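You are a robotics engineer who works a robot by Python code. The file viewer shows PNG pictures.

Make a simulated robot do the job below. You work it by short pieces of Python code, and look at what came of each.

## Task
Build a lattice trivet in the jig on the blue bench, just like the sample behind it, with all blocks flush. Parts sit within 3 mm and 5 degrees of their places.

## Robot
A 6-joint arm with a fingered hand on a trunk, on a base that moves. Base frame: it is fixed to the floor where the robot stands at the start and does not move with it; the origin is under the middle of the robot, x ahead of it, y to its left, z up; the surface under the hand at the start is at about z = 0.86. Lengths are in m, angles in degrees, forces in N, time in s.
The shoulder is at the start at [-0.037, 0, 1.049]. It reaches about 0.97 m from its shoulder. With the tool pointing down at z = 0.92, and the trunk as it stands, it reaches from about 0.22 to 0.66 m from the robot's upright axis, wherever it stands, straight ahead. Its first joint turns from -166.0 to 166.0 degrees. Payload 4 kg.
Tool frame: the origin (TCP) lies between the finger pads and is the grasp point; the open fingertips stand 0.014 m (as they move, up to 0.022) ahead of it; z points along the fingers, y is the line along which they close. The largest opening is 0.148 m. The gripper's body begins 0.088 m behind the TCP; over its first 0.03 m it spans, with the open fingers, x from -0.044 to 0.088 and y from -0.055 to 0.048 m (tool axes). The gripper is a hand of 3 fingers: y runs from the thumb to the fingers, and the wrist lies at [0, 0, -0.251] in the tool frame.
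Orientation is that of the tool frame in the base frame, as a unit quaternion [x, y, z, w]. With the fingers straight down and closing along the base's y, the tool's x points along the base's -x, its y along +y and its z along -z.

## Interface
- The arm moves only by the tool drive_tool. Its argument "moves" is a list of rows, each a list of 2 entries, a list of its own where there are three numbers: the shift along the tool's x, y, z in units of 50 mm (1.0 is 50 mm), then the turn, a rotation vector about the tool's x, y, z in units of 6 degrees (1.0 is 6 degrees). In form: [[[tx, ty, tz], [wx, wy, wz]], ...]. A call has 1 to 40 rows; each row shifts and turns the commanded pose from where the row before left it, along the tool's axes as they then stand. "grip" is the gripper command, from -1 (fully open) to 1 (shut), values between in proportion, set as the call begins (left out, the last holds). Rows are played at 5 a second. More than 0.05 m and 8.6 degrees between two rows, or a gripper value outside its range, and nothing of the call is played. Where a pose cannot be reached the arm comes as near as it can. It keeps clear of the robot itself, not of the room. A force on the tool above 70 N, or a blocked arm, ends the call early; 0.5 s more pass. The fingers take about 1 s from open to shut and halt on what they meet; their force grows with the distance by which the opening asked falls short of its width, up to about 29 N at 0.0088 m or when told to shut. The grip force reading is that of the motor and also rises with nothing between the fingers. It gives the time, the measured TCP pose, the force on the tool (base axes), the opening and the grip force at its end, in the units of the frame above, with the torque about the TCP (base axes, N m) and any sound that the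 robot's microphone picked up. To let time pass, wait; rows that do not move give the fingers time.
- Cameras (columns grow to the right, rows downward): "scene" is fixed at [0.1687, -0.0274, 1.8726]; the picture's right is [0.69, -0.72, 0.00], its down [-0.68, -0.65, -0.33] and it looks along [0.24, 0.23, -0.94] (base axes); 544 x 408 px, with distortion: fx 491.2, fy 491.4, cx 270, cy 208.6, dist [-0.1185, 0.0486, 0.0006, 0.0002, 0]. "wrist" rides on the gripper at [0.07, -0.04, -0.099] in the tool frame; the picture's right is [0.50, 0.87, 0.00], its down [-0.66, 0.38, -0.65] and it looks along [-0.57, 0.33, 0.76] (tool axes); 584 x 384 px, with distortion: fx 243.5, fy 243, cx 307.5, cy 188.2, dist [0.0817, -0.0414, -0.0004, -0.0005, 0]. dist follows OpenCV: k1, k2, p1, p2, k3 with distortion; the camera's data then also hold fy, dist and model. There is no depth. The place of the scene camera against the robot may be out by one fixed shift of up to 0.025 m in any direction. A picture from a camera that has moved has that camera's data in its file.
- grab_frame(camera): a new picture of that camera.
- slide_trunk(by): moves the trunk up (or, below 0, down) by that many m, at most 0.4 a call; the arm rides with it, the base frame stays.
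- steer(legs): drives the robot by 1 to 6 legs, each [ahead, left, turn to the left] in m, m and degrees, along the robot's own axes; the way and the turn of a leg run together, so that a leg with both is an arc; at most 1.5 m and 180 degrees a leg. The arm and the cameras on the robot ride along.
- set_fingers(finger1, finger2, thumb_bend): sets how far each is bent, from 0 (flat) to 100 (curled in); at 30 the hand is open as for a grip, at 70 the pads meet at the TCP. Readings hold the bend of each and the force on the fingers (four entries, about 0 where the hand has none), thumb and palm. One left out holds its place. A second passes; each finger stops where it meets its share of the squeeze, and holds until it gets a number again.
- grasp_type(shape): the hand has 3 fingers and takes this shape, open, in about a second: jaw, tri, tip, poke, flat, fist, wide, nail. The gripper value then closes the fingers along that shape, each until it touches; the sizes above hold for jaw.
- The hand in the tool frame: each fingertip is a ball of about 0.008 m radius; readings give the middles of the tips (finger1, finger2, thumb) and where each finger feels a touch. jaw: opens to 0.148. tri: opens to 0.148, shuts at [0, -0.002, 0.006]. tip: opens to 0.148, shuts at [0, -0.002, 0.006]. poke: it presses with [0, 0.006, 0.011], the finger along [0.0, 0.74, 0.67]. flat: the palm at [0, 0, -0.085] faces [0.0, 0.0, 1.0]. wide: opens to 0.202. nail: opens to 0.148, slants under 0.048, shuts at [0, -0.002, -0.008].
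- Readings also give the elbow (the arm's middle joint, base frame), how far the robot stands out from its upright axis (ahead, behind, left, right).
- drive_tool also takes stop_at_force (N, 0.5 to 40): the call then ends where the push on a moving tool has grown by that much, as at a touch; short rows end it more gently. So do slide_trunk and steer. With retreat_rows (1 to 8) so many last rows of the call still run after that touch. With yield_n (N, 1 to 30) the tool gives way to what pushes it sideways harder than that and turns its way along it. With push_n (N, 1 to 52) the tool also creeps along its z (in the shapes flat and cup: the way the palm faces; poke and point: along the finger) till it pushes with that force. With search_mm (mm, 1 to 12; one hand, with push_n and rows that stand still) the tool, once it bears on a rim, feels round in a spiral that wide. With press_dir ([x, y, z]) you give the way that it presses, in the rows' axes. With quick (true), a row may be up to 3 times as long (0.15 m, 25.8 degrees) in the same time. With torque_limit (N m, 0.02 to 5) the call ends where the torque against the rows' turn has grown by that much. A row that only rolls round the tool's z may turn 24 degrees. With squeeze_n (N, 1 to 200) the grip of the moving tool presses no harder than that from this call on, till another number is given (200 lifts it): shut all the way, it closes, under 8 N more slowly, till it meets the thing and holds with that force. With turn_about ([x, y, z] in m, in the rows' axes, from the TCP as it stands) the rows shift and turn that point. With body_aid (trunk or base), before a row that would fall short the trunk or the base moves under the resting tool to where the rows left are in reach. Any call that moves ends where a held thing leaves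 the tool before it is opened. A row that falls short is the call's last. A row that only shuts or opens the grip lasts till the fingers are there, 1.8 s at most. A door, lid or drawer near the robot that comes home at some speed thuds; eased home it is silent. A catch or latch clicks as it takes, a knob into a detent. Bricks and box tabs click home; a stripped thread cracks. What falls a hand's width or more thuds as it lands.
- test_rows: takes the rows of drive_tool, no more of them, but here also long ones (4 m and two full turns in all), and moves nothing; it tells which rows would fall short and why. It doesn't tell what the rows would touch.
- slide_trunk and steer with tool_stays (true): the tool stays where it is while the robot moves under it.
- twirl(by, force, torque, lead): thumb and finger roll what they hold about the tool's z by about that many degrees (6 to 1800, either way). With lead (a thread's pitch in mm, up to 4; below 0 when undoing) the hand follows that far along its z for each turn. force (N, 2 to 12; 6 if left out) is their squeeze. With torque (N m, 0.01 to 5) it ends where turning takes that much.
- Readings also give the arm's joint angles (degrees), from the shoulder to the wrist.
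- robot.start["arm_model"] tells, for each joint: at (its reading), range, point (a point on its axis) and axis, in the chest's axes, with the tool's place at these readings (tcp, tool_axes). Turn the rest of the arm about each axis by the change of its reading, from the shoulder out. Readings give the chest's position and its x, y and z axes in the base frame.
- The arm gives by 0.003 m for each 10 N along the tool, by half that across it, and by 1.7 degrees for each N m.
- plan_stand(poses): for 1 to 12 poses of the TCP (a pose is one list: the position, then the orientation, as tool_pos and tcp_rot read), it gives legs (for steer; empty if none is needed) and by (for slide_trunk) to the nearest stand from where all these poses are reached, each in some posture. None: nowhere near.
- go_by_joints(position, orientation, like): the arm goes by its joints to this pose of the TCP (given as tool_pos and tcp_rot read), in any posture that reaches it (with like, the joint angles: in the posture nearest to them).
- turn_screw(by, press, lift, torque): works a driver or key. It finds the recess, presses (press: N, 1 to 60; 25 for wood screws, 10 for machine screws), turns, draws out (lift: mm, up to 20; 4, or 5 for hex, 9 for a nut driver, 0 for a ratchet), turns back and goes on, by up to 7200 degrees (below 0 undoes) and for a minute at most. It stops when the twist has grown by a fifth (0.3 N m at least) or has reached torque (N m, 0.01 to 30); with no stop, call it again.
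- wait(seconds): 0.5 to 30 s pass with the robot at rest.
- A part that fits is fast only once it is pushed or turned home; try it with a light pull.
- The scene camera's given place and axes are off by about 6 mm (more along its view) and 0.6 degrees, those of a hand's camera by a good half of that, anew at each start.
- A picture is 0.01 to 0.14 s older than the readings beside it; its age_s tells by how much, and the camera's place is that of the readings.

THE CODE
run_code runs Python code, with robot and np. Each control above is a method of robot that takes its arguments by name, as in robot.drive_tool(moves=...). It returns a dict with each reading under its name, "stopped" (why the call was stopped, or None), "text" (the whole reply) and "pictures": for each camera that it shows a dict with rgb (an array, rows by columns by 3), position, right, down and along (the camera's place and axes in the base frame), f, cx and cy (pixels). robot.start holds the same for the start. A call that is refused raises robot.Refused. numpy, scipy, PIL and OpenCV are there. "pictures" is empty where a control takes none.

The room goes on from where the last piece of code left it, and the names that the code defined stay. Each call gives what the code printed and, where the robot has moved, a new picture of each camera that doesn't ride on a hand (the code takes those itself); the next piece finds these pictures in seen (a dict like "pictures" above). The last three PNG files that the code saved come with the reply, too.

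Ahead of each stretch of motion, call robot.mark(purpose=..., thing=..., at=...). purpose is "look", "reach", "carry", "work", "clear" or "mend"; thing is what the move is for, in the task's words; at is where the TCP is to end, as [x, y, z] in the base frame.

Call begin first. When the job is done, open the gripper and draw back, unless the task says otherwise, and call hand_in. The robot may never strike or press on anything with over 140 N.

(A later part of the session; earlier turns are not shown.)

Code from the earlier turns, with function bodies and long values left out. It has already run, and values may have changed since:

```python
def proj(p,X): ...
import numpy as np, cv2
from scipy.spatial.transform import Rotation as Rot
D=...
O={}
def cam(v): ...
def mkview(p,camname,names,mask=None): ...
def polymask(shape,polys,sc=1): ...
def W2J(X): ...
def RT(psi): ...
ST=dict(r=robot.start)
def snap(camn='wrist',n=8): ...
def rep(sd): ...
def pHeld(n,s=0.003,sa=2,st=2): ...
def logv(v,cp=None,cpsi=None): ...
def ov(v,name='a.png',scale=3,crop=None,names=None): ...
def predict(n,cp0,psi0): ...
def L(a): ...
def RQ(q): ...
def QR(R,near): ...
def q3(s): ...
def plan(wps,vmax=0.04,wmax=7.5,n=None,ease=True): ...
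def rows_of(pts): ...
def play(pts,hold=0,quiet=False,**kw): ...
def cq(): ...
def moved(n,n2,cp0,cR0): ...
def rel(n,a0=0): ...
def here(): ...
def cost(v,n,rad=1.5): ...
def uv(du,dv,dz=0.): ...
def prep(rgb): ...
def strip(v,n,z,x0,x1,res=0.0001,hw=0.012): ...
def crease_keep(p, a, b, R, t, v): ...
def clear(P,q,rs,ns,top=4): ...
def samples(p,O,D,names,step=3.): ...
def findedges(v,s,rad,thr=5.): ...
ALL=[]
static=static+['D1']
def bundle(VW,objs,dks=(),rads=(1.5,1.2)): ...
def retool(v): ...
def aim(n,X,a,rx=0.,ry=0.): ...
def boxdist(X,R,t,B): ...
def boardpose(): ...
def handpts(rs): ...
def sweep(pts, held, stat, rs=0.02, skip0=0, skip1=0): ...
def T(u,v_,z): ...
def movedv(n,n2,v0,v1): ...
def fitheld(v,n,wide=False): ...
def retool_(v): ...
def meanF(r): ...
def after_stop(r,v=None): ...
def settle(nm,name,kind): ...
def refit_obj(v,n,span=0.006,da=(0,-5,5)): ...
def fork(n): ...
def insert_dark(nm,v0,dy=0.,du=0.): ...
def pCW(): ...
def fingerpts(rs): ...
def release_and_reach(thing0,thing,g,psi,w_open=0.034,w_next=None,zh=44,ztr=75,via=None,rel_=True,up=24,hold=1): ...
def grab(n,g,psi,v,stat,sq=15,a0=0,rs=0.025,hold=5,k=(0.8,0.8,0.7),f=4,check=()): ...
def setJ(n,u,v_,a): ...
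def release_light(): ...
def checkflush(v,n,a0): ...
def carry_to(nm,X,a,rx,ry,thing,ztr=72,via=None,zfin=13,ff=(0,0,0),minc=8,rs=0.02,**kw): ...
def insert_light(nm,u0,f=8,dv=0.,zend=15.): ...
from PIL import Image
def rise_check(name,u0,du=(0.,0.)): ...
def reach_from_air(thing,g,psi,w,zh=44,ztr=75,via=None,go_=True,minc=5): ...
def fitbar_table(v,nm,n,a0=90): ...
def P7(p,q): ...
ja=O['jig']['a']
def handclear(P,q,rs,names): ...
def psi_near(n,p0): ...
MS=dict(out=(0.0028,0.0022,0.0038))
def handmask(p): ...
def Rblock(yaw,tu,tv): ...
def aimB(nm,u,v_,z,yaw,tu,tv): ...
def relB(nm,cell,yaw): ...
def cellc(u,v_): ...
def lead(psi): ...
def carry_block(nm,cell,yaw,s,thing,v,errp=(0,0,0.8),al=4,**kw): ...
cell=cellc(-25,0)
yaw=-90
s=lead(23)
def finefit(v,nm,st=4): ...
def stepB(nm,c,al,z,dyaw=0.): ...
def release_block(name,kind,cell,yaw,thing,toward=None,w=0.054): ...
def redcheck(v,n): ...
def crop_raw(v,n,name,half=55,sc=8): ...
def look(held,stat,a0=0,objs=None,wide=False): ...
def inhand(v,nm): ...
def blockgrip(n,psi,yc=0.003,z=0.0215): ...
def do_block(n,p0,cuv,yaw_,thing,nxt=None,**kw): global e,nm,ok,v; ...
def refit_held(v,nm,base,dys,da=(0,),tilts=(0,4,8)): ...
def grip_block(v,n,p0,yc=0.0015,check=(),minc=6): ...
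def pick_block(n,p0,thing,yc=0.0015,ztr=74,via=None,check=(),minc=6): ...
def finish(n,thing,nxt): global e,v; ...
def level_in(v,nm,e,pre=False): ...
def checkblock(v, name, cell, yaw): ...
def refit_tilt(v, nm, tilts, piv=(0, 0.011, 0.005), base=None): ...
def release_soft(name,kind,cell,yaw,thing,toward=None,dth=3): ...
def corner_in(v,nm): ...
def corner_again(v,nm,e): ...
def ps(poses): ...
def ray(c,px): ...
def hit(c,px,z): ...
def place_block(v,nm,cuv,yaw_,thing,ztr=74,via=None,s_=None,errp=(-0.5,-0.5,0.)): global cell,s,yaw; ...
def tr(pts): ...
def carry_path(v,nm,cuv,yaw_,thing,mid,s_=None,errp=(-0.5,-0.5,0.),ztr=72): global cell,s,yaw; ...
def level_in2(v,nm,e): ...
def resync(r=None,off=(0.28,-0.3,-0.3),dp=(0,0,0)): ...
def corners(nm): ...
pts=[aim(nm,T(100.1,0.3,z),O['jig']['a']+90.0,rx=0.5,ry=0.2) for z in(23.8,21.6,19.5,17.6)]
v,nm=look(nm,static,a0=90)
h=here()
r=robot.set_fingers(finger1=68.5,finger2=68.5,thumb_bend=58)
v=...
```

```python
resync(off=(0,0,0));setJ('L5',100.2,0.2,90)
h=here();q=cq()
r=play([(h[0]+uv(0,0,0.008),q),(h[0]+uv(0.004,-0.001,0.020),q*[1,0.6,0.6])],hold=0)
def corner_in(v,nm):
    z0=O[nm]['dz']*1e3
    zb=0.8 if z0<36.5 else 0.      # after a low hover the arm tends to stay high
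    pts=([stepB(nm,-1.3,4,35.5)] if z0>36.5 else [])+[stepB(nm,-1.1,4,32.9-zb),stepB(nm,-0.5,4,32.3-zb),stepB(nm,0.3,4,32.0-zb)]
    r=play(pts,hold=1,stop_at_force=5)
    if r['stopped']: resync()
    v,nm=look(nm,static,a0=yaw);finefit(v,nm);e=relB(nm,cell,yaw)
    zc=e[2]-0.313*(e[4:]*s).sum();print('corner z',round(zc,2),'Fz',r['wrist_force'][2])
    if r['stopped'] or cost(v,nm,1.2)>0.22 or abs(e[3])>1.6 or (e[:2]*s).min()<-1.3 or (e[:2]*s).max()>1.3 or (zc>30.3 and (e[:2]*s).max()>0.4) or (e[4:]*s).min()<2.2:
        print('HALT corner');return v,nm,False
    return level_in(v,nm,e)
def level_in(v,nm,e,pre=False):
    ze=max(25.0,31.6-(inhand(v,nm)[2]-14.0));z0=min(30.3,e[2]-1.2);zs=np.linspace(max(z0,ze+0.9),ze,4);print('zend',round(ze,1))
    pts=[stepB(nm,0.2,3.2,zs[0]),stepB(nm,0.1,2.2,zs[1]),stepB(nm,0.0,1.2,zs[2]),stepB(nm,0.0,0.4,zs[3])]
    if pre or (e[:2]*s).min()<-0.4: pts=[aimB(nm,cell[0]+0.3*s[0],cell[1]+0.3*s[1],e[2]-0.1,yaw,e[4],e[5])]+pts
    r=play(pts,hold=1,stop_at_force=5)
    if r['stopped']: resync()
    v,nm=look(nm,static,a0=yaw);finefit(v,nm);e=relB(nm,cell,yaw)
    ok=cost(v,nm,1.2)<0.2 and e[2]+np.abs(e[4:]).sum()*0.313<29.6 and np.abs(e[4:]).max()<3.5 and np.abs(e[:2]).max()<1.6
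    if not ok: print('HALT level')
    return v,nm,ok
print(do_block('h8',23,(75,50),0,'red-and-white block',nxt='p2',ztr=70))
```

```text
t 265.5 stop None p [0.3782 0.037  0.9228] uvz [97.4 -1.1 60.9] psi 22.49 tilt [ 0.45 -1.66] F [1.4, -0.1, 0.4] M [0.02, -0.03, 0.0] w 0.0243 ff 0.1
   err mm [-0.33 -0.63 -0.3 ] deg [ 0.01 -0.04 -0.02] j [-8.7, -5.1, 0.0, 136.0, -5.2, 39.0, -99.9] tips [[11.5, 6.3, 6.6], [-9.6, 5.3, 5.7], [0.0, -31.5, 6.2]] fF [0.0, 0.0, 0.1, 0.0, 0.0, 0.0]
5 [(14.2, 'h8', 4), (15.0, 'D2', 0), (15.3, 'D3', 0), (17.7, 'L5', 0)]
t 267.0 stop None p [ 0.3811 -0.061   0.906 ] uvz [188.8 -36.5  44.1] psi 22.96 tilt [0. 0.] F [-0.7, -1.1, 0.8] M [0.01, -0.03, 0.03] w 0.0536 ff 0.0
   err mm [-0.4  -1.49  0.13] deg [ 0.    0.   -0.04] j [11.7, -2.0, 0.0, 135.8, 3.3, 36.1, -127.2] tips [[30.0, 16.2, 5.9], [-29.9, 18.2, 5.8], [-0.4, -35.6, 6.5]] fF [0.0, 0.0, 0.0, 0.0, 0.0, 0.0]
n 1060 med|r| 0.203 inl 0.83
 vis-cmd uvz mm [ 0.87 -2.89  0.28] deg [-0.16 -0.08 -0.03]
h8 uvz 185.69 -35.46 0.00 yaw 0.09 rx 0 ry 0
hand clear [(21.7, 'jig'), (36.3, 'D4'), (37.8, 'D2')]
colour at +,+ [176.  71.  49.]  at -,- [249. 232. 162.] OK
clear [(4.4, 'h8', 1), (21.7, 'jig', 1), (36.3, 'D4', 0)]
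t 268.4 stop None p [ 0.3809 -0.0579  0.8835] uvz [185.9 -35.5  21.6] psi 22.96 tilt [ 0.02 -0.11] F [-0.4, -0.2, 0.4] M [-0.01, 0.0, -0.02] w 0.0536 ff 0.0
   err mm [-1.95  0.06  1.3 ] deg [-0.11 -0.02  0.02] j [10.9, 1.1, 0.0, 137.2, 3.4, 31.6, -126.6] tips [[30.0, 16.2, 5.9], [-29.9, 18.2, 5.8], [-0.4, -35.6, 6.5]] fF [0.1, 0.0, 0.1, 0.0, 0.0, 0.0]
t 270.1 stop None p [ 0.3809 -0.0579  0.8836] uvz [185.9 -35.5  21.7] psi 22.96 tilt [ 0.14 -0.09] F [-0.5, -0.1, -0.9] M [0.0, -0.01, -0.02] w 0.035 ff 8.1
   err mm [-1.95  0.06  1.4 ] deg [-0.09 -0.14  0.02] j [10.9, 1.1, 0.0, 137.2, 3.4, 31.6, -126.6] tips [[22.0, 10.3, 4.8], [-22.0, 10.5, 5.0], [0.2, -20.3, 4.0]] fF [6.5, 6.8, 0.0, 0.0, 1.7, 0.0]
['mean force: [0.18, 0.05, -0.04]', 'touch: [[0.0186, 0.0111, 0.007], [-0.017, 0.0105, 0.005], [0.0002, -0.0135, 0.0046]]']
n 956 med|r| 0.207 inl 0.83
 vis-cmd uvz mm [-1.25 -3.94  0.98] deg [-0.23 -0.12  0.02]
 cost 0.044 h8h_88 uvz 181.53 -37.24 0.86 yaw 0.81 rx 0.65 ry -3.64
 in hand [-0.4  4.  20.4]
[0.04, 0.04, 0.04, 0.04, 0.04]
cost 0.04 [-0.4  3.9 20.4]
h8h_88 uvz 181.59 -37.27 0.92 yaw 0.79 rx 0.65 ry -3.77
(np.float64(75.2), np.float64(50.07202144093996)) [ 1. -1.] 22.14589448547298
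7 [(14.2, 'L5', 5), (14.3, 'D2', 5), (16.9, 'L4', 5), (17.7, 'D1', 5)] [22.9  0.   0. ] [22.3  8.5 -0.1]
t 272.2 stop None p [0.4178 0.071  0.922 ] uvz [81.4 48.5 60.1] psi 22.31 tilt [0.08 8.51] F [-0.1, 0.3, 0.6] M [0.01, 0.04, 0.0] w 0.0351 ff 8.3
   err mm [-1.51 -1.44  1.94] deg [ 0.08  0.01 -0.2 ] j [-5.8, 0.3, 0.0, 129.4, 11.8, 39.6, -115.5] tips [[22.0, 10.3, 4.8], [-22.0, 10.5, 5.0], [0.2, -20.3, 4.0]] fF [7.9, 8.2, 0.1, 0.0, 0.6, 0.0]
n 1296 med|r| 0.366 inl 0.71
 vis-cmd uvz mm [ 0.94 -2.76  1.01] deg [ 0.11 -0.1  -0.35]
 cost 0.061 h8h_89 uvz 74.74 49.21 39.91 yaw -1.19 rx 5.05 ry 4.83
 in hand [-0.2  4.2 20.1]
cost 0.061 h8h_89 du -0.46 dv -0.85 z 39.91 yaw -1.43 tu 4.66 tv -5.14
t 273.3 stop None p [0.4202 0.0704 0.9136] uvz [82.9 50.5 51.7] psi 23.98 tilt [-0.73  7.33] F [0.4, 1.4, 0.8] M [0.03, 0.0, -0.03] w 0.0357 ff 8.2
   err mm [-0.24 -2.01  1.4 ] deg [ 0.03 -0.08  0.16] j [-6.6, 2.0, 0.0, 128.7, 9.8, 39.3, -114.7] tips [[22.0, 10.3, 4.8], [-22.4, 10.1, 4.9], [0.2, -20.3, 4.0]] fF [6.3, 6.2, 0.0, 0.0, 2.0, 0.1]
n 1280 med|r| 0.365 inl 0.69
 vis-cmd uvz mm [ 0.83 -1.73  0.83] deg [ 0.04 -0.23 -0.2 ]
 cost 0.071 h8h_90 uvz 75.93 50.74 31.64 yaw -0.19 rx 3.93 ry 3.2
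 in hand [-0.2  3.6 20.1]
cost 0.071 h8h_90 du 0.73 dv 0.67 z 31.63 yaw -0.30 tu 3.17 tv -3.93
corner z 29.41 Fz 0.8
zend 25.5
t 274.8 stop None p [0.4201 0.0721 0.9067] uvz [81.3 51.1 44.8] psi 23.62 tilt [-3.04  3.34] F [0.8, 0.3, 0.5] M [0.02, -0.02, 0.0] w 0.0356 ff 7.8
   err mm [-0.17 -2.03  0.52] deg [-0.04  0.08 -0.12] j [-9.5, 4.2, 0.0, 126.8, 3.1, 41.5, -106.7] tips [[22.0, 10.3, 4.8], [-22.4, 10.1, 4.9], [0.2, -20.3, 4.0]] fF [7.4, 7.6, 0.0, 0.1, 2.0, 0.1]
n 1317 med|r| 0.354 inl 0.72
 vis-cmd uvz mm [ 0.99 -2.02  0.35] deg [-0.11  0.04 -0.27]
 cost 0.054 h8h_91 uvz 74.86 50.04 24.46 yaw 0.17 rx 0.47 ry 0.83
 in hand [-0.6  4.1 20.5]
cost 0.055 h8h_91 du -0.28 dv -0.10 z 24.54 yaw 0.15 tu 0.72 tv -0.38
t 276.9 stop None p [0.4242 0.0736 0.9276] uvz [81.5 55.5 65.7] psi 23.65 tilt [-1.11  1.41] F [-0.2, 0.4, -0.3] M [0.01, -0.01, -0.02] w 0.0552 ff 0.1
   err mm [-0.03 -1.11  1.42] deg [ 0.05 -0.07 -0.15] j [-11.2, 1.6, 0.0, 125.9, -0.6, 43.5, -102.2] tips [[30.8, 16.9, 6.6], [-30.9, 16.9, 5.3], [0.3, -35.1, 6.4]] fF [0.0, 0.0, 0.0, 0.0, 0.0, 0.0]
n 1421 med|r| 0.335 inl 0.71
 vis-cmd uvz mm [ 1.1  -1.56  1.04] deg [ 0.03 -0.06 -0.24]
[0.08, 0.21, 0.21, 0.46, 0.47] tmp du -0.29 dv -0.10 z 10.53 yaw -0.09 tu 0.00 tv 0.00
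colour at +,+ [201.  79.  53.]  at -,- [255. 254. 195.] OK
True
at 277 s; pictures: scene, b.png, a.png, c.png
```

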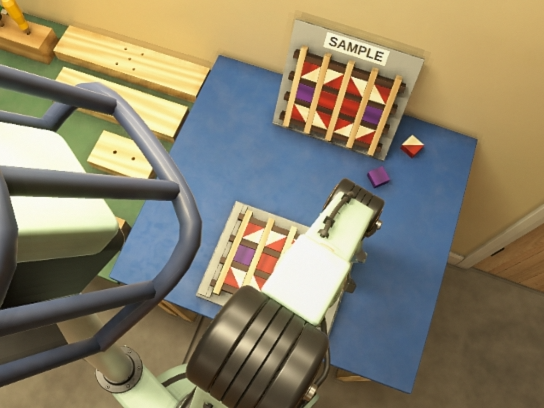

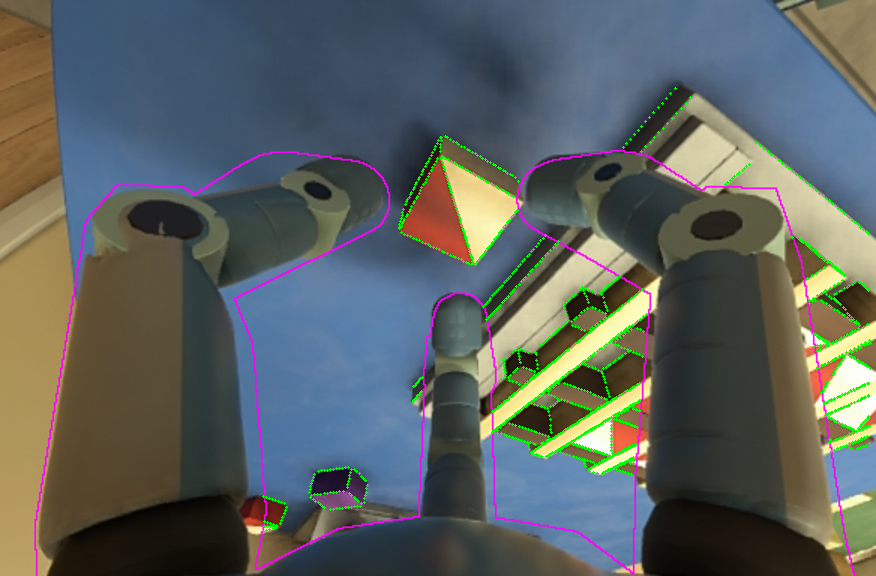

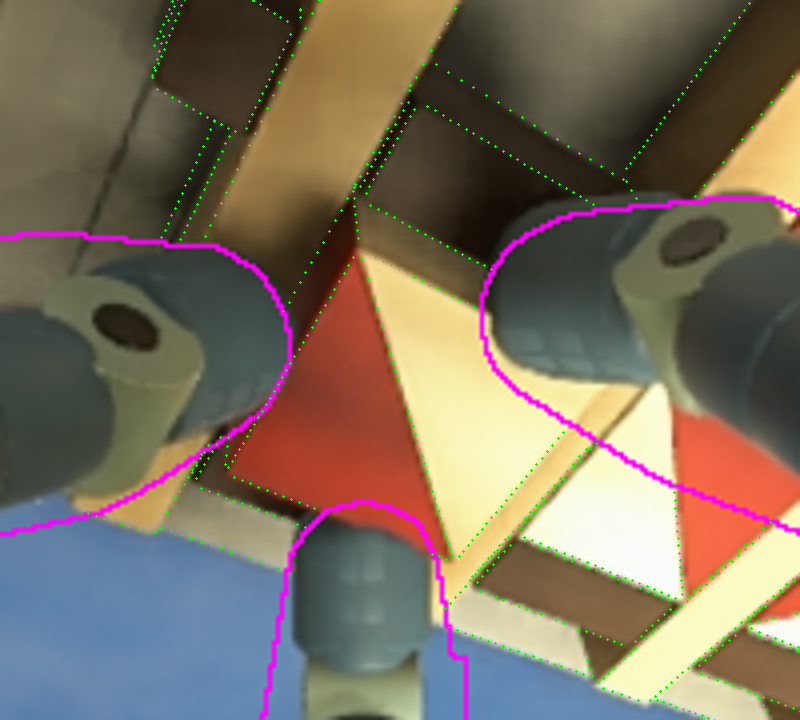

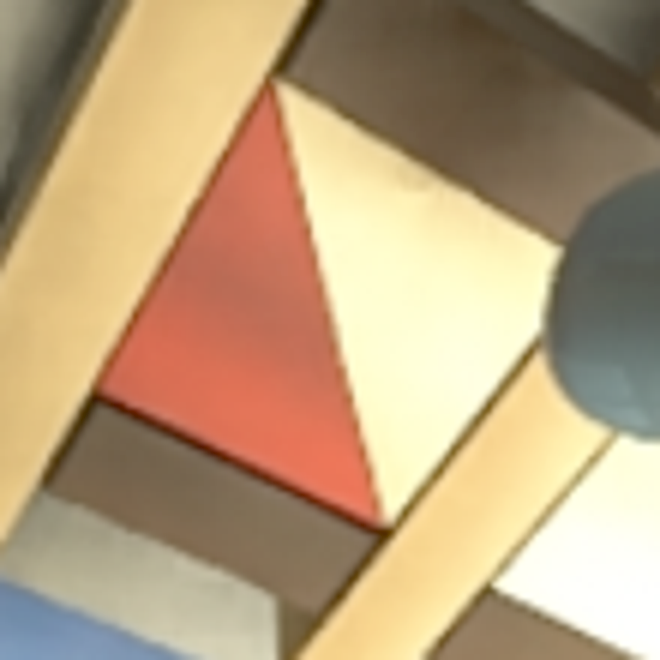

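```python
from PIL import ImageDraw
def drawboard(w,name,sc=2):
    c=cam(w);im=Image.fromarray(c['rgb']).resize((c['rgb'].shape[1]*sc,c['rgb'].shape[0]*sc),Image.BICUBIC);d=ImageDraw.Draw(im)
    R,t,B=boardpose();segs=[]
    for b in B:
        P=np.array([[b[i],b[2+j],b[4+k]] for i in(0,1) for j in(0,1) for k in(0,1)])@R.T+t
        for i in range(8):
            for j in range(i+1,8):
                if bin(i^j).count('1')==1: segs.append((P[i],P[j],'lime'))
    segs.append((T(100,456,0),T(329,456,0),'cyan'));segs.append((T(136,321,0),T(136,456,0),'red'))
    for a,b,col in segs:
        X=a+(b-a)*np.linspace(0,1,60)[:,None];dd=(X-c['position']);dep=dd@np.array(c['along']);ok_=dep>0.55*np.linalg.norm(dd,axis=1)
        if ok_.any():
            for x,y in proj(c,X[ok_]): d.ellipse([(x+.5)*sc-1,(y+.5)*sc-1,(x+.5)*sc+1,(y+.5)*sc+1],fill=col)
    im.save(name)
idx=[i for i,w in enumerate(ALL) if 'tv' in w and W2J(w['tv'])[1]>0.12 and W2J(w['tv'])[0]>0.1 and i>90];print(idx)
drawboard(ALL[idx[0]],'a.png');drawboard(ALL[idx[1]],'b.png')
vs=mkview(snap('scene'),'scene',list(static));drawboard(vs,'c.png',3);Image.open('c.png').crop((750,0,1550,650)).save('c.png')
def wallclear(P,q,rs):
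    H=handpts(rs);X=RQ(q3(q)).apply(H[:,:3])+P;return round(float(min(0.456-W2J(x)[1]-r_ for x,r_ in zip(X,H[:,3])))*1e3,1)
for n,p0 in(('p2',-23),('h7',-2)):
    psi=psi_near(n,p0)
    for yc in(0.0015,0.008,0.018):
        g=blockgrip(n,psi,yc);print(n,yc,handclear(g,psi,0.035,[m for m in static if m!=n]),wallclear(g,psi,0.035),[handclear(g+[0,0,dz],psi,0.035,[])[0][0] for dz in(0.02,0.04,0.06)])
```

```text
[104, 105, 106]
p2 0.0015 [(11.4, 'board'), (45.8, 'h7'), (118.6, 'L5')] 114.6 [17.5, 21.7, 28.1]
p2 0.008 [(17.2, 'board'), (47.7, 'h7'), (115.6, 'L5')] 119.2 [23.1, 27.7, 34.2]
p2 0.018 [(26.2, 'board'), (50.7, 'h7'), (111.5, 'L5')] 126.4 [31.9, 37.0, 43.5]
h7 0.0015 [(-2.6, 'board'), (46.2, 'p2'), (202.2, 'jig')] 10.8 [1.6, 6.8, 13.1]
h7 0.008 [(3.7, 'board'), (45.7, 'p2'), (201.4, 'jig')] 13.6 [7.9, 13.0, 19.1]
h7 0.018 [(13.2, 'board'), (46.4, 'p2'), (200.6, 'jig')] 17.9 [17.7, 22.6, 28.4]
at 277 s; pictures: a.png, b.png, c.png
```

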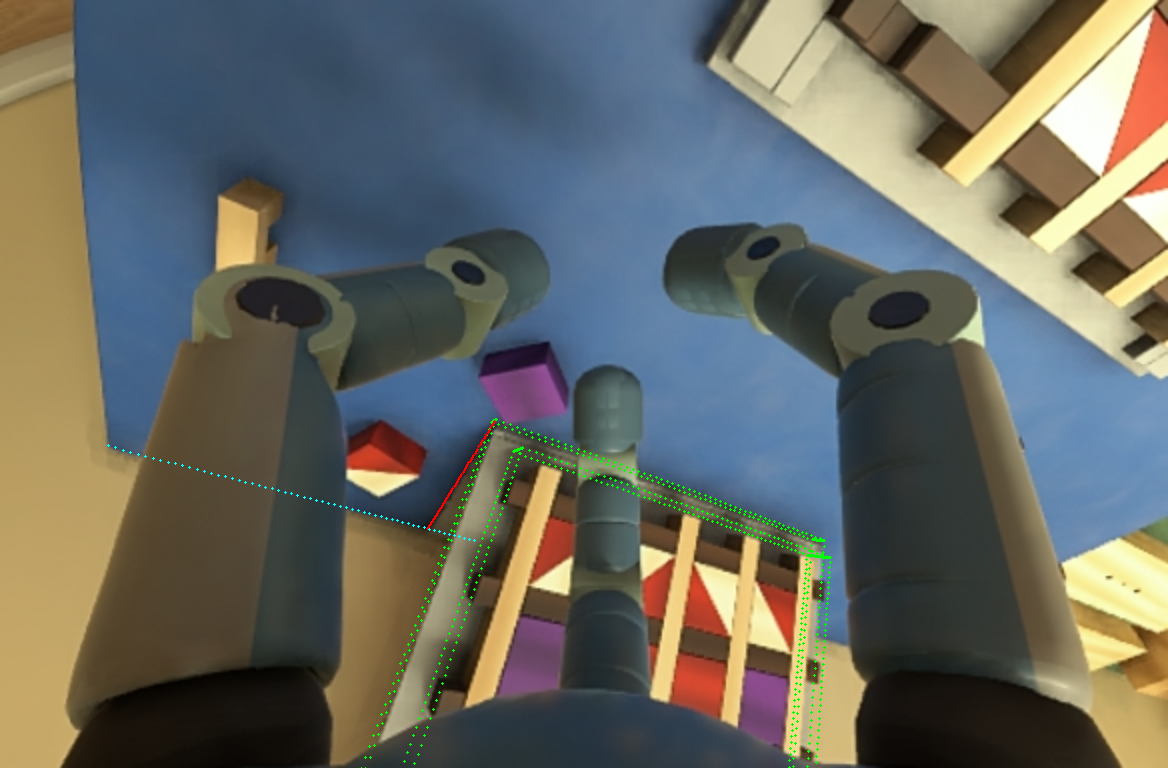

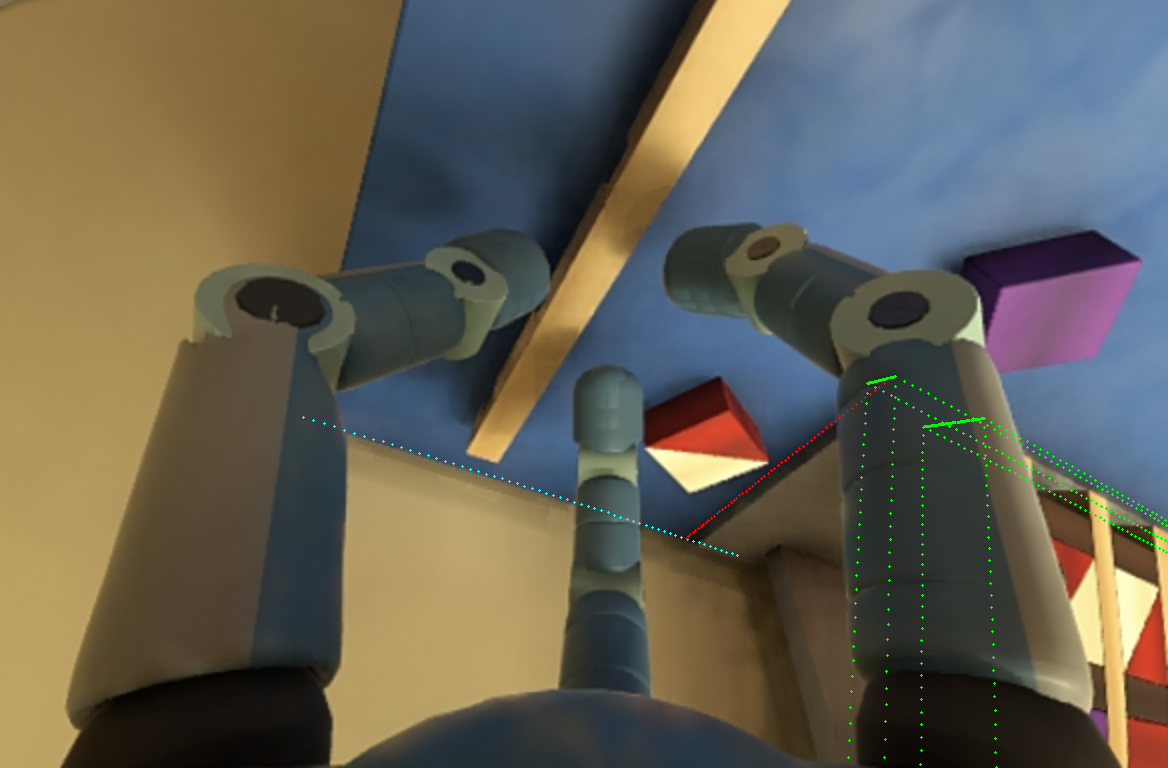

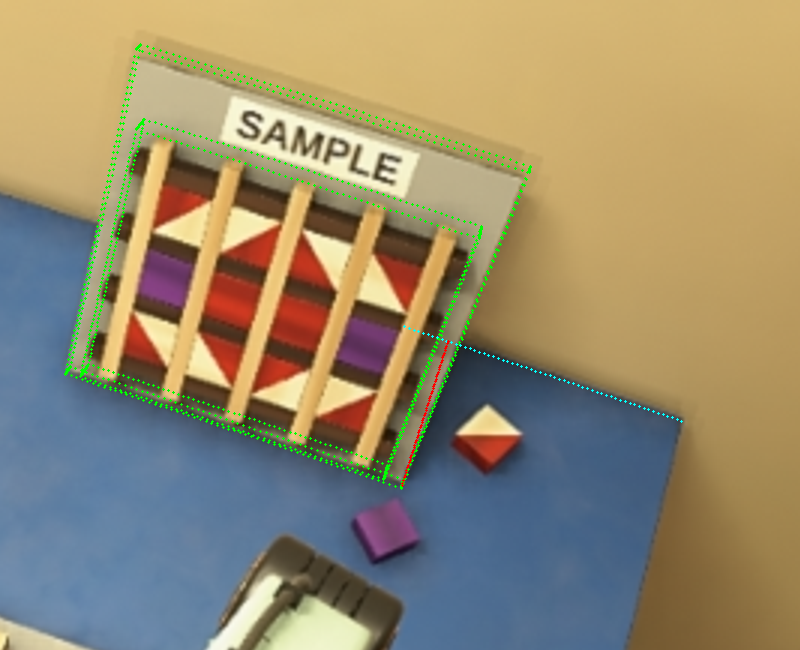

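```python
n='p2';ok=False
v,nm=pick_block(n,-23,'purple block',yc=0.007,ztr=74,check=('h7',))
if nm:
    ov(v,'a.png',4,crop=(210,60,410,240))
    u0=W2J(ST['cp'])*1e3
    v,nm,ok=carry_path(v,nm,(75,0),0,'purple block',[(u0[0],u0[1]-2,u0[2]+22,0),(u0[0]-6,u0[1]-40,68,0.1)],errp=(0.8,-2.3,0.7))
    ov(v,'a.png',4,crop=(210,60,410,240))
    if ok: print(finish(n,'purple block','h7'))
```

```text
9 [(14.2, 'p2', 8), (19.2, 'L5', 0), (19.3, 'D1', 0), (19.5, 'D2', 0)]
t 279.1 stop None p [0.6437 0.1006 0.9078] uvz [141.8 268.2  45.9] psi -23.18 tilt [-0.09  0.14] F [-0.2, 0.3, 0.2] M [0.01, -0.02, -0.01] w 0.0553 ff 0.1
   err mm [-0.03 -3.01  1.93] deg [ 0.14  0.09 -0.26] j [-10.3, 31.2, 0.0, 79.6, -2.0, 59.1, -55.6] tips [[30.8, 16.9, 6.6], [-30.9, 16.9, 5.3], [0.3, -35.1, 6.4]] fF [0.1, 0.1, 0.1, 0.0, 0.0, 0.1]
n 127 med|r| 0.171 inl 0.92
 vis-cmd uvz mm [ 2.38 -1.5   2.96] deg [ 0.12  0.05 -0.32]
p2 uvz 134.19 274.44 0.00 yaw -45.88 rx 0 ry 0
hand clear [(16.3, 'board'), (47.4, 'h7'), (116.1, 'L5')]
clear [(4.4, 'p2', 1), (47.4, 'h7', 1), (123.2, 'jig', 2)]
t 280.6 stop None p [0.6428 0.1033 0.8839] uvz [139.  268.4  22. ] psi -23.07 tilt [0. 0.] F [-0.2, -0.5, -0.3] M [0.0, -0.01, 0.0] w 0.0553 ff 0.0
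   err mm [-1.2  -1.98  2.37] deg [ 0.    0.   -0.04] j [-10.5, 32.8, 0.0, 81.3, -2.1, 55.7, -55.4] tips [[30.8, 16.9, 6.6], [-30.9, 16.9, 5.3], [0.3, -35.1, 6.4]] fF [0.0, 0.1, 0.1, 0.0, 0.0, 0.1]
t 283.3 stop None p [0.6426 0.1033 0.8839] uvz [138.9 268.3  22. ] psi -23.07 tilt [0. 0.] F [-0.1, 0.6, 0.1] M [0.01, 0.02, 0.0] w 0.02 ff 3.0
   err mm [-1.4  -1.98  2.37] deg [ 0.    0.   -0.04] j [-10.5, 32.8, 0.0, 81.3, -2.1, 55.7, -55.4] tips [[23.9, 13.5, 6.3], [-26.0, 14.2, 6.1], [-0.6, -5.7, 4.8]] fF [2.0, 2.1, 0.0, 0.0, 1.2, 0.1]
['mean force: [-0.06, 0.01, -0.04]', 'touch: [[0.017, 0.0124, 0.0068], [-0.0191, 0.0138, 0.0067], [-0.0002, 0.0009, 0.005]]']
n 31 med|r| 0.194 inl 1.0
 vis-cmd uvz mm [ 1.25 -3.    1.55] deg [ 0.05  0.1  -0.15]
 cost 0.408 p2h_92 uvz 130.70 280.43 -1.82 yaw 44.12 rx -0.56 ry 0.17
 in hand [-3.3 15.1 23. ]
h7 uvz 185.86 375.87 0.00 yaw -115.41 rx 0 ry 0
t 284.2 stop None p [0.6426 0.1033 0.8839] uvz [138.9 268.3  22. ] psi -23.07 tilt [0. 0.] F [-0.6, 0.4, -0.6] M [0.0, -0.02, 0.0] w 0.0191 ff 8.0
   err mm [-1.4  -1.98  2.37] deg [ 0.    0.   -0.04] j [-10.5, 32.8, 0.0, 81.3, -2.1, 55.7, -55.4] tips [[23.1, 11.5, 4.8], [-25.2, 11.2, 4.7], [-0.1, -2.1, 3.4]] fF [6.2, 6.5, 0.0, 0.1, 2.1, 0.0]
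n 30 med|r| 0.188 inl 1.0
 vis-cmd uvz mm [ 1.22 -2.98  1.55] deg [ 0.05  0.09 -0.15]
 cost 0.519 p2h_93 uvz 136.10 275.52 -0.40 yaw 45.33 rx -0.7 ry -0.31
 in hand [-3.7  7.8 21.6]
[0.13, 0.14, 0.14, 0.14, 0.14]
cost 0.141 [-2.9 22.4 21. ]
p2h_93 uvz 125.41 285.44 0.20 yaw 43.24 rx -0.99 ry -3.52
(np.float64(75.2), np.float64(-0.10682008541532362)) [ 1. -1.] [23.8  8.9 -1.7] 10 [(3.6, 'board', 1), (14.7, 'L5', 8), (16.4, 'D3', 8), (16.6, 'D2', 8)] every row is in reach
NOT MOVED
at 284 s; pictures: scene, b.png, a.png
```

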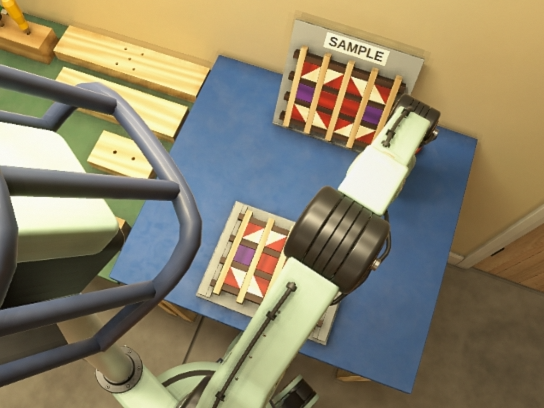

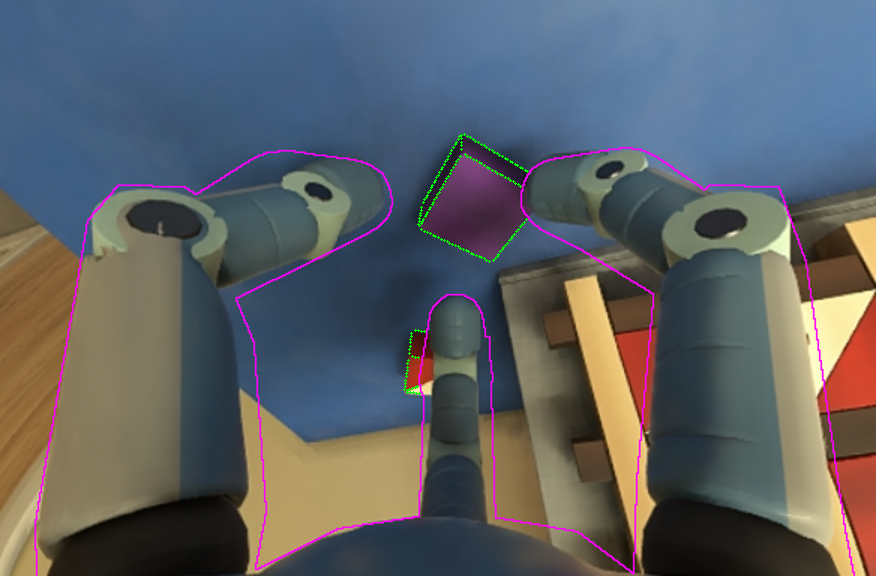

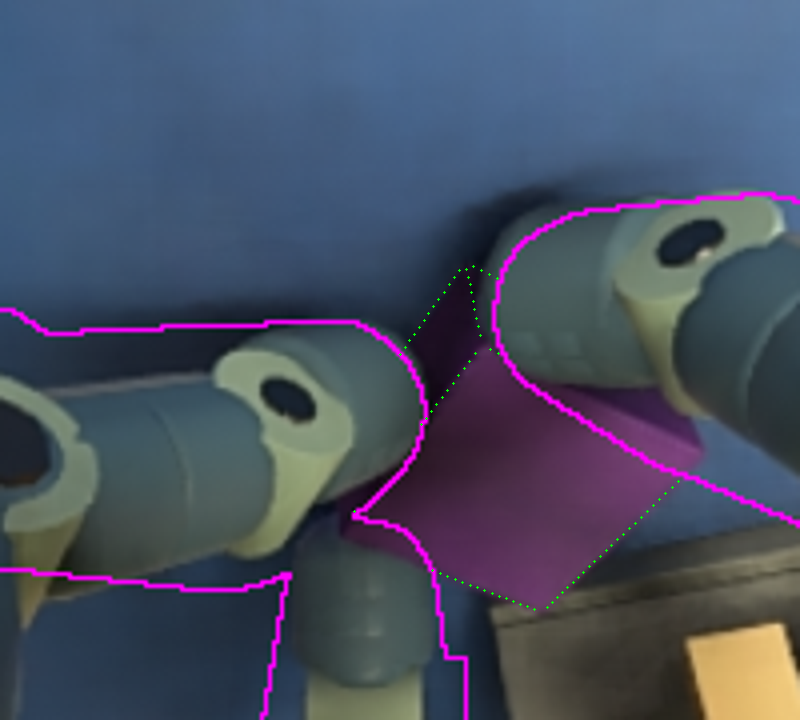

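```python
_hm2=handmask
def handmask(p):
    m=_hm2(p)
    if MS.get('on') and p['rd']['fingertips'][2][1]>-0.010:
        un=polymask(p['rgb'].shape,[np.array([(345,160),(372,161),(384,169),(398,179),(398,200),(345,200)],float)])
        m=m&~un.astype(bool) if m.dtype==bool else m*(1-un.astype(bool))
    return m
print(v['mask'].dtype)
v['mask']=handmask(v['raw']);finefit(v,nm);rel(nm,-90);print(inhand(v,nm))
ov(v,'b.png',5,crop=(250,90,430,240))
u0=W2J(ST['cp'])*1e3
v,nm,ok=carry_path(v,nm,(75,0),0,'purple block',[(u0[0]+1,u0[1]-10,u0[2]+16,0),(u0[0]-4,u0[1]-50,66,0.1)],errp=(0.8,-2.3,0.7))
ov(v,'a.png',5,crop=(230,60,430,240))
```

```text
bool
cost 0.123 p2h_93 uvz 125.44 285.49 0.16 yaw 43.17 rx -0.21 ry -3.7
[-2.99715698 22.36368832 21.04991052]
(np.float64(75.2), np.float64(-0.10682008541532362)) [ 1. -1.] [23.9  8.7 -0.9] 10 [(6.7, 'board', 1), (14.5, 'L5', 8), (16.1, 'D3', 8), (16.4, 'D2', 8)] every row is in reach
t 286.9 stop None p [0.3756 0.0401 0.919 ] uvz [93.5 -2.3 57.1] psi 24.26 tilt [1.11 8.53] F [0.3, -0.5, -0.1] M [0.01, 0.01, -0.03] w 0.0191 ff 7.8
   err mm [-1.21  2.16  1.21] deg [-0.17 -0.24  0.03] j [-0.5, -5.4, 0.0, 137.8, 14.2, 37.0, -124.8] tips [[22.1, 10.2, 5.1], [-25.2, 11.2, 4.7], [-0.2, -0.8, 3.1]] fF [6.4, 6.2, 0.0, 0.1, 2.5, 0.0]
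n 1520 med|r| 0.261 inl 0.79
 vis-cmd uvz mm [-2.49 -1.25  0.58] deg [-0.24 -0.36 -0.09]
 cost 0.068 p2h_94 uvz 69.49 0.93 38.46 yaw 0.19 rx 3.81 ry -0.18
 in hand [-3.1 21.4 21.2]
cost 0.064 p2h_94 du -5.60 dv 0.97 z 38.55 yaw 0.19 tu -0.39 tv -3.71
HALT hover
at 287 s; pictures: scene, b.png, a.png
```

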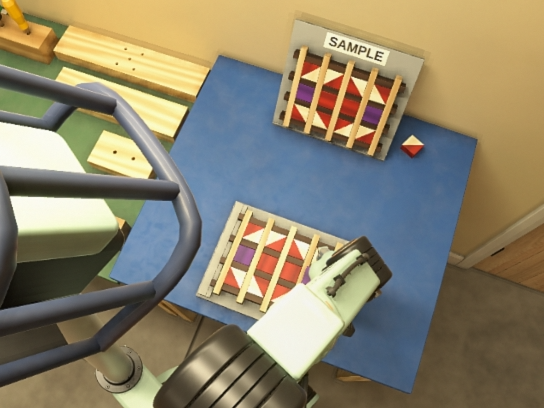

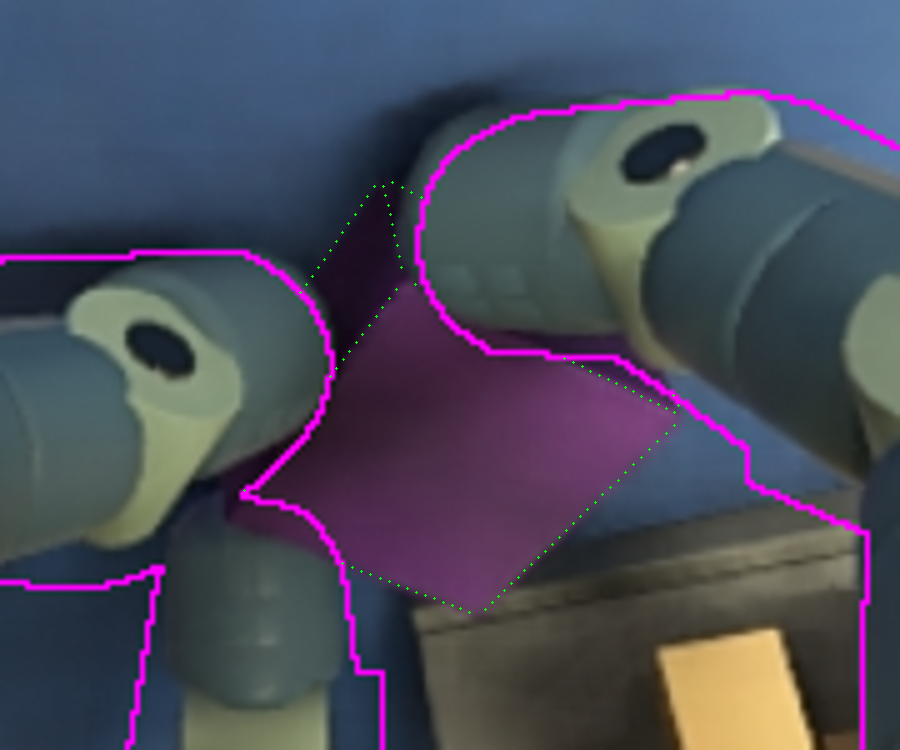

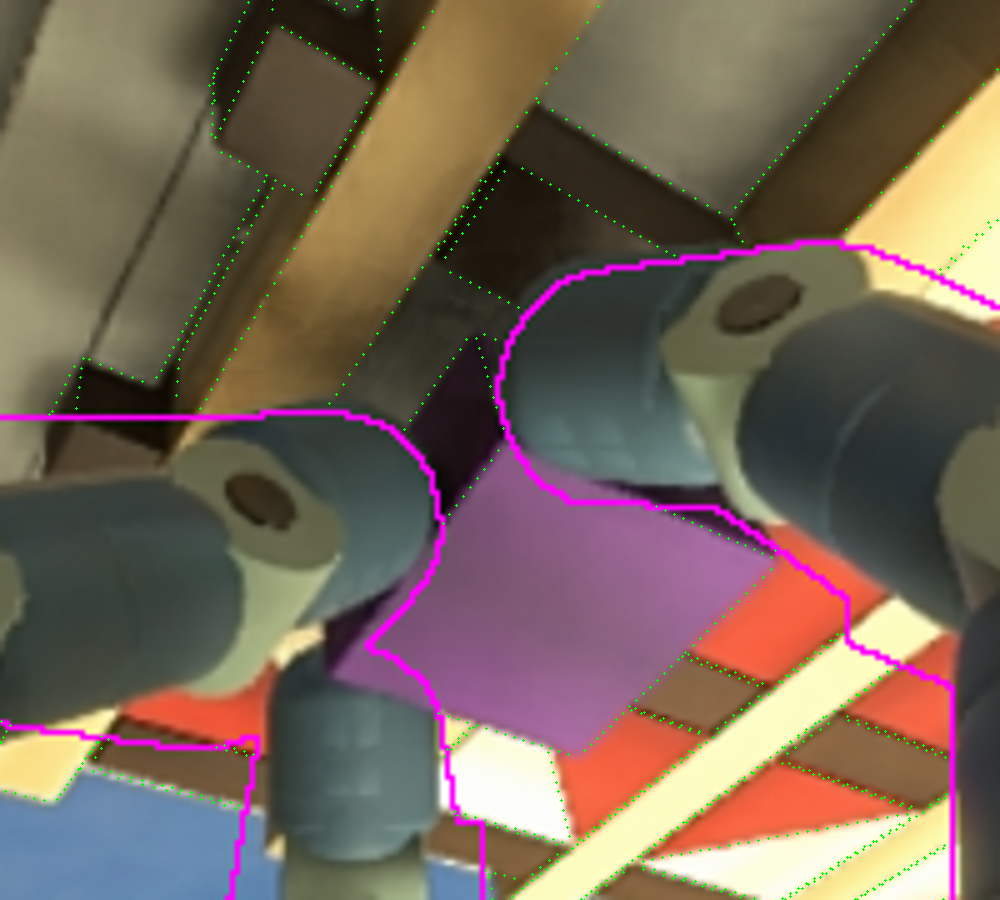

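```python
s=np.array([-1.,-1.])
pts=[aimB(nm,cell[0]+du_,cell[1]+1.3,z_,yaw,tu_,-4) for du_,z_,tu_ in((-2.5,38.2,-2),(0.6,37.2,-3.6),(0.8,36.6,-4))]
r=play(pts,hold=1,stop_at_force=5)
if r['stopped']: resync()
v,nm=look(nm,static,a0=yaw);finefit(v,nm);e=relB(nm,cell,yaw)
ok=False
if not r['stopped'] and np.abs(e[:2]-1.3).max()<1.6 and abs(e[4]+4)<2:
    v,nm,ok=corner_in(v,nm)
ov(v,'a.png',5,crop=(230,60,430,240))
```

```text
t 288.2 stop None p [0.3773 0.033  0.9185] uvz [100.7  -3.5  56.6] psi 23.98 tilt [2.79 5.62] F [0.3, 0.7, -0.5] M [0.01, 0.01, -0.01] w 0.0192 ff 7.7
   err mm [-1.64 -0.15  1.06] deg [ 0.1  -0.23  0.03] j [-1.7, -6.3, 0.0, 138.6, 9.2, 34.8, -119.6] tips [[22.2, 11.0, 4.4], [-25.2, 11.2, 4.7], [-0.2, -0.8, 3.1]] fF [6.7, 6.8, 0.0, 0.1, 1.8, 0.1]
n 1505 med|r| 0.278 inl 0.78
 vis-cmd uvz mm [-0.57 -2.13  1.47] deg [ 0.   -0.41  0.09]
 cost 0.085 p2h_95 uvz 77.24 0.75 37.74 yaw -1.08 rx 4.89 ry -3.48
 in hand [-3.5 21.9 21.2]
cost 0.086 p2h_95 du 2.02 dv 0.87 z 37.73 yaw -0.89 tu -3.59 tv -4.81
t 289.3 stop None p [0.3764 0.0348 0.9123] uvz [98.7 -3.7 50.4] psi 24.63 tilt [1.99 4.88] F [0.3, 0.4, 0.3] M [0.03, -0.01, 0.0] w 0.0192 ff 8.2
   err mm [-1.09 -0.38  0.36] deg [ 0.11 -0.11 -0.1 ] j [-2.7, -5.1, 0.0, 138.6, 7.8, 34.2, -118.1] tips [[22.2, 11.0, 4.4], [-24.9, 13.4, 4.3], [-0.2, -0.8, 3.1]] fF [7.1, 7.5, 0.1, 0.1, 1.7, 0.0]
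n 1535 med|r| 0.286 inl 0.75
 vis-cmd uvz mm [-0.27 -1.65  0.34] deg [ 0.1  -0.34 -0.27]
 cost 0.097 p2h_96 uvz 75.50 -0.38 31.52 yaw -0.2 rx 3.75 ry -4.02
 in hand [-3.  21.7 20.5]
cost 0.095 p2h_96 du 0.27 dv -0.25 z 31.49 yaw -0.00 tu -3.99 tv -3.69
corner z 29.09 Fz 0.3
zend 25.0
t 291.0 stop stopped in row 5: the force on the tool changed by as much as was asked; the commanded pose now lies on the row's line, as far along as the tool got p [0.3785 0.0342 0.9056] uvz [100.1  -2.   43.7] psi 24.47 tilt [-2.31  6.88] F [-0.3, 0.7, 0.9] M [0.0, 0.0, 0.02] w 0.0193 ff 7.9
   err mm [-0.5  -0.69  1.51] deg [ 0.07 -0.23  0.02] j [-0.8, -1.4, 0.0, 135.5, 11.0, 38.5, -122.5] tips [[22.2, 11.0, 4.4], [-24.9, 13.4, 4.3], [-0.2, -0.8, 3.1]] fF [8.2, 7.4, 0.0, 0.0, 1.2, 0.1]
clock: 291.0
tool_pos: [0.3785, 0.0342, 0.9056]
tcp_rot: [-0.211, 0.975, 0.063, -0.007]
wrist_force: [-0.3, 0.7, 0.9]
moment: [0.0, 0.0, 0.02]
gripper_width: 0.0193
finger_force: 7.9
shape: jaw
bend: [61.0, 60.0, 71.0]
finger forces: [8.2, 7.4, 0.0, 0.0, 1.2, 0.1]
fingertips: [[0.0222, 0.011, 0.0044], [-0.0249, 0.0134, 0.0043], [-0.0002, -0.0008, 0.0031]]
touch: [[0.018, 0.0114, 0.0061], [-0.0188, 0.0129, 0.0051], [0.0003, 0.0047, 0.0037]]
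joint angles: [-0.8, -1.4, 0.0, 135.5, 11.0, 38.5, -122.5]
elbow: [0.1574, -0.0008, 1.4126]
joints allow a turn about the tool's z of: [290.0, -50.0]
trunk travel left (down, up): [-0.2, 0.117]
robot x, y, heading: [0.0989, -0.0015, 0.2]
stands out: [0.343, 0.309, 0.344, 0.26]
chest position: [0.0323, 0.0003, 1.0541]
chest axes: [[0.9839, 0.0, -0.1789], [0.0, 1.0, 0.0], [0.1789, 0.0, 0.9839]]
stopped in row 5: the force on the tool changed by as much as was asked; the commanded pose now lies on the row's line, as far along as the tool got
n 1616 med|r| 0.351 inl 0.7
 vis-cmd uvz mm [-0.55 -0.93 -0.12] deg [ 0.19 -0.41 -0.31]
 cost 0.119 p2h_97 uvz 75.10 -0.19 25.74 yaw -0.03 rx -0.19 ry -0.19
 in hand [-3.1 21.9 20.8]
cost 0.118 p2h_97 du -0.15 dv -0.07 z 25.70 yaw -0.11 tu -0.15 tv 0.15
at 291 s; pictures: scene, a.png
```

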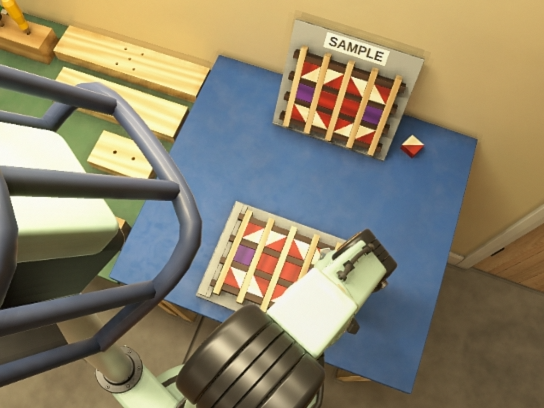

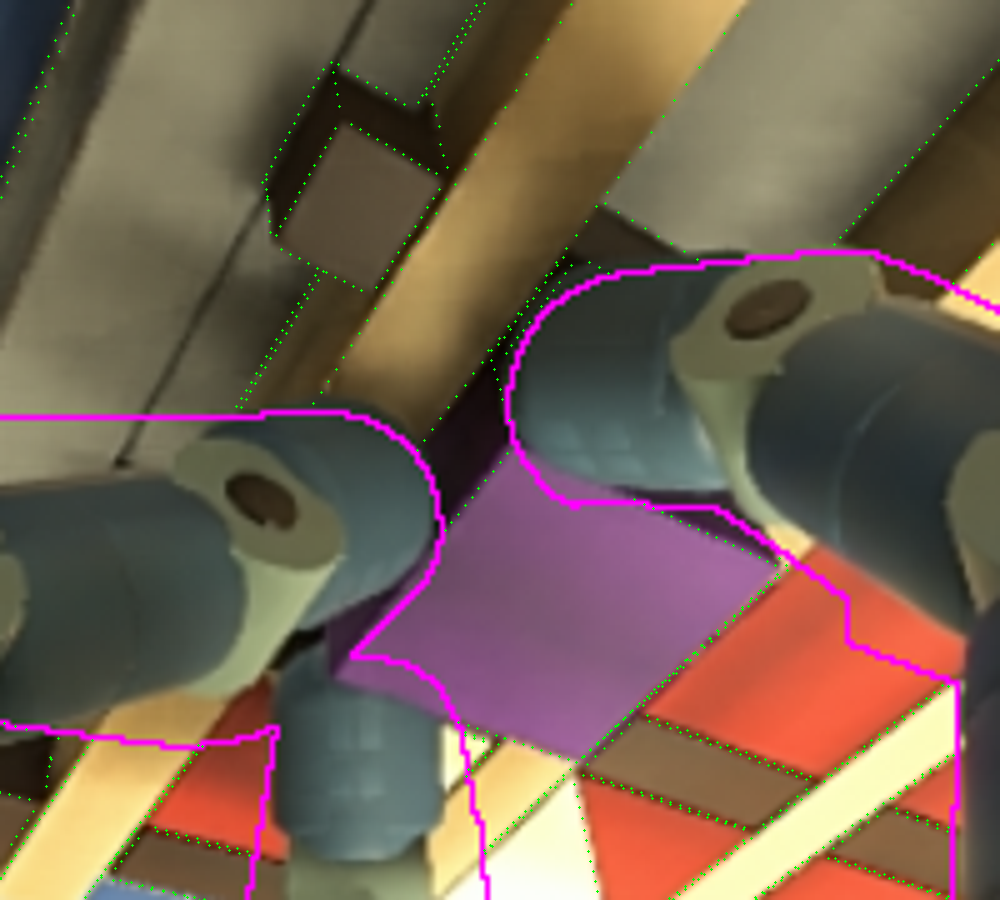

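```python
resync(off=(0.07,-0.2,0.0),dp=(-0.0007,-0.0006,0.0006))
v,e=release_soft('B_p2','block',cell,yaw,'purple block',toward=blockgrip('h7',0),dth=3)
crop_raw(v,'B_p2','c.png',sc=7)
n='h7';psi=psi_near(n,-2)
def tiltq(psi,tu,tv):
    # tool top leaning toward +u by tu, +v by tv
    R=Rot.from_rotvec(Rot.from_euler('z',ja,degrees=True).apply(np.radians([-tv,tu,0])))*RT(psi);return QR(R,psi)
for tu,tv in((0,0),(2,-1),(3,-1.5)):
    qn=tiltq(psi,tu,tv);o=O[n];g=np.array([o['x'],o['y'],D['zt']+0.0208])-RT(psi).apply([0,0.018,0])
    print(np.round(qn,1),np.round(W2J(g+RQ(qn).apply([0,0,-0.25]))*1e3),handclear(g,qn,0.035,[m for m in static if m!=n]),wallclear(g,qn,0.035),tr([(g+[0,0,0.035],qn),(g,qn)]))
```

```text
['wrist_force: [-0.8, 0.8, 5.4]', 'mean force: [-0.32, 0.69, 2.16]', 'finger_force: 2.1', 'finger forces: [0.0, 0.1, 0.0, 0.0, 4.3, 0.0]']
t 293.2 stop None p [0.3841 0.0342 0.9261] uvz [102.2   3.2  64.2] psi 24.39 tilt [-0.88  2.98] F [-0.6, 0.2, -0.3] M [-0.02, -0.02, 0.01] w 0.0259 ff 0.0
   err mm [ 0.96 -1.26  1.1 ] deg [ 0.25 -0.13 -0.04] j [-4.0, -4.5, 0.0, 134.4, 3.5, 40.5, -113.1] tips [[29.6, 17.3, 6.0], [-30.1, 16.3, 5.9], [-0.6, -10.3, 5.1]] fF [0.0, 0.0, 0.0, 0.1, 0.0, 0.0]
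n 1642 med|r| 0.3 inl 0.77
 vis-cmd uvz mm [ 1.16 -1.8   0.67] deg [ 0.13 -0.28 -0.09]
[0.08, 0.09, 0.22, 0.49, 0.52] tmp du -0.10 dv 0.04 z 13.77 yaw -0.11 tu 0.00 tv 0.00
[-2.6  0.   0. ] [202. 368. 271.] [(12.9, 'board'), (200.2, 'jig'), (215.4, 'L5')] 17.8 every row is in reach
[-2.6  2.2 -0.1] [211. 364. 271.] [(14.7, 'board'), (198.9, 'jig'), (214.8, 'L5')] 18.6 every row is in reach
[-2.6  3.3 -0.2] [215. 362. 270.] [(15.6, 'board'), (198.3, 'jig'), (214.5, 'L5')] 19.0 every row is in reach
at 293 s; pictures: scene, c.png
```

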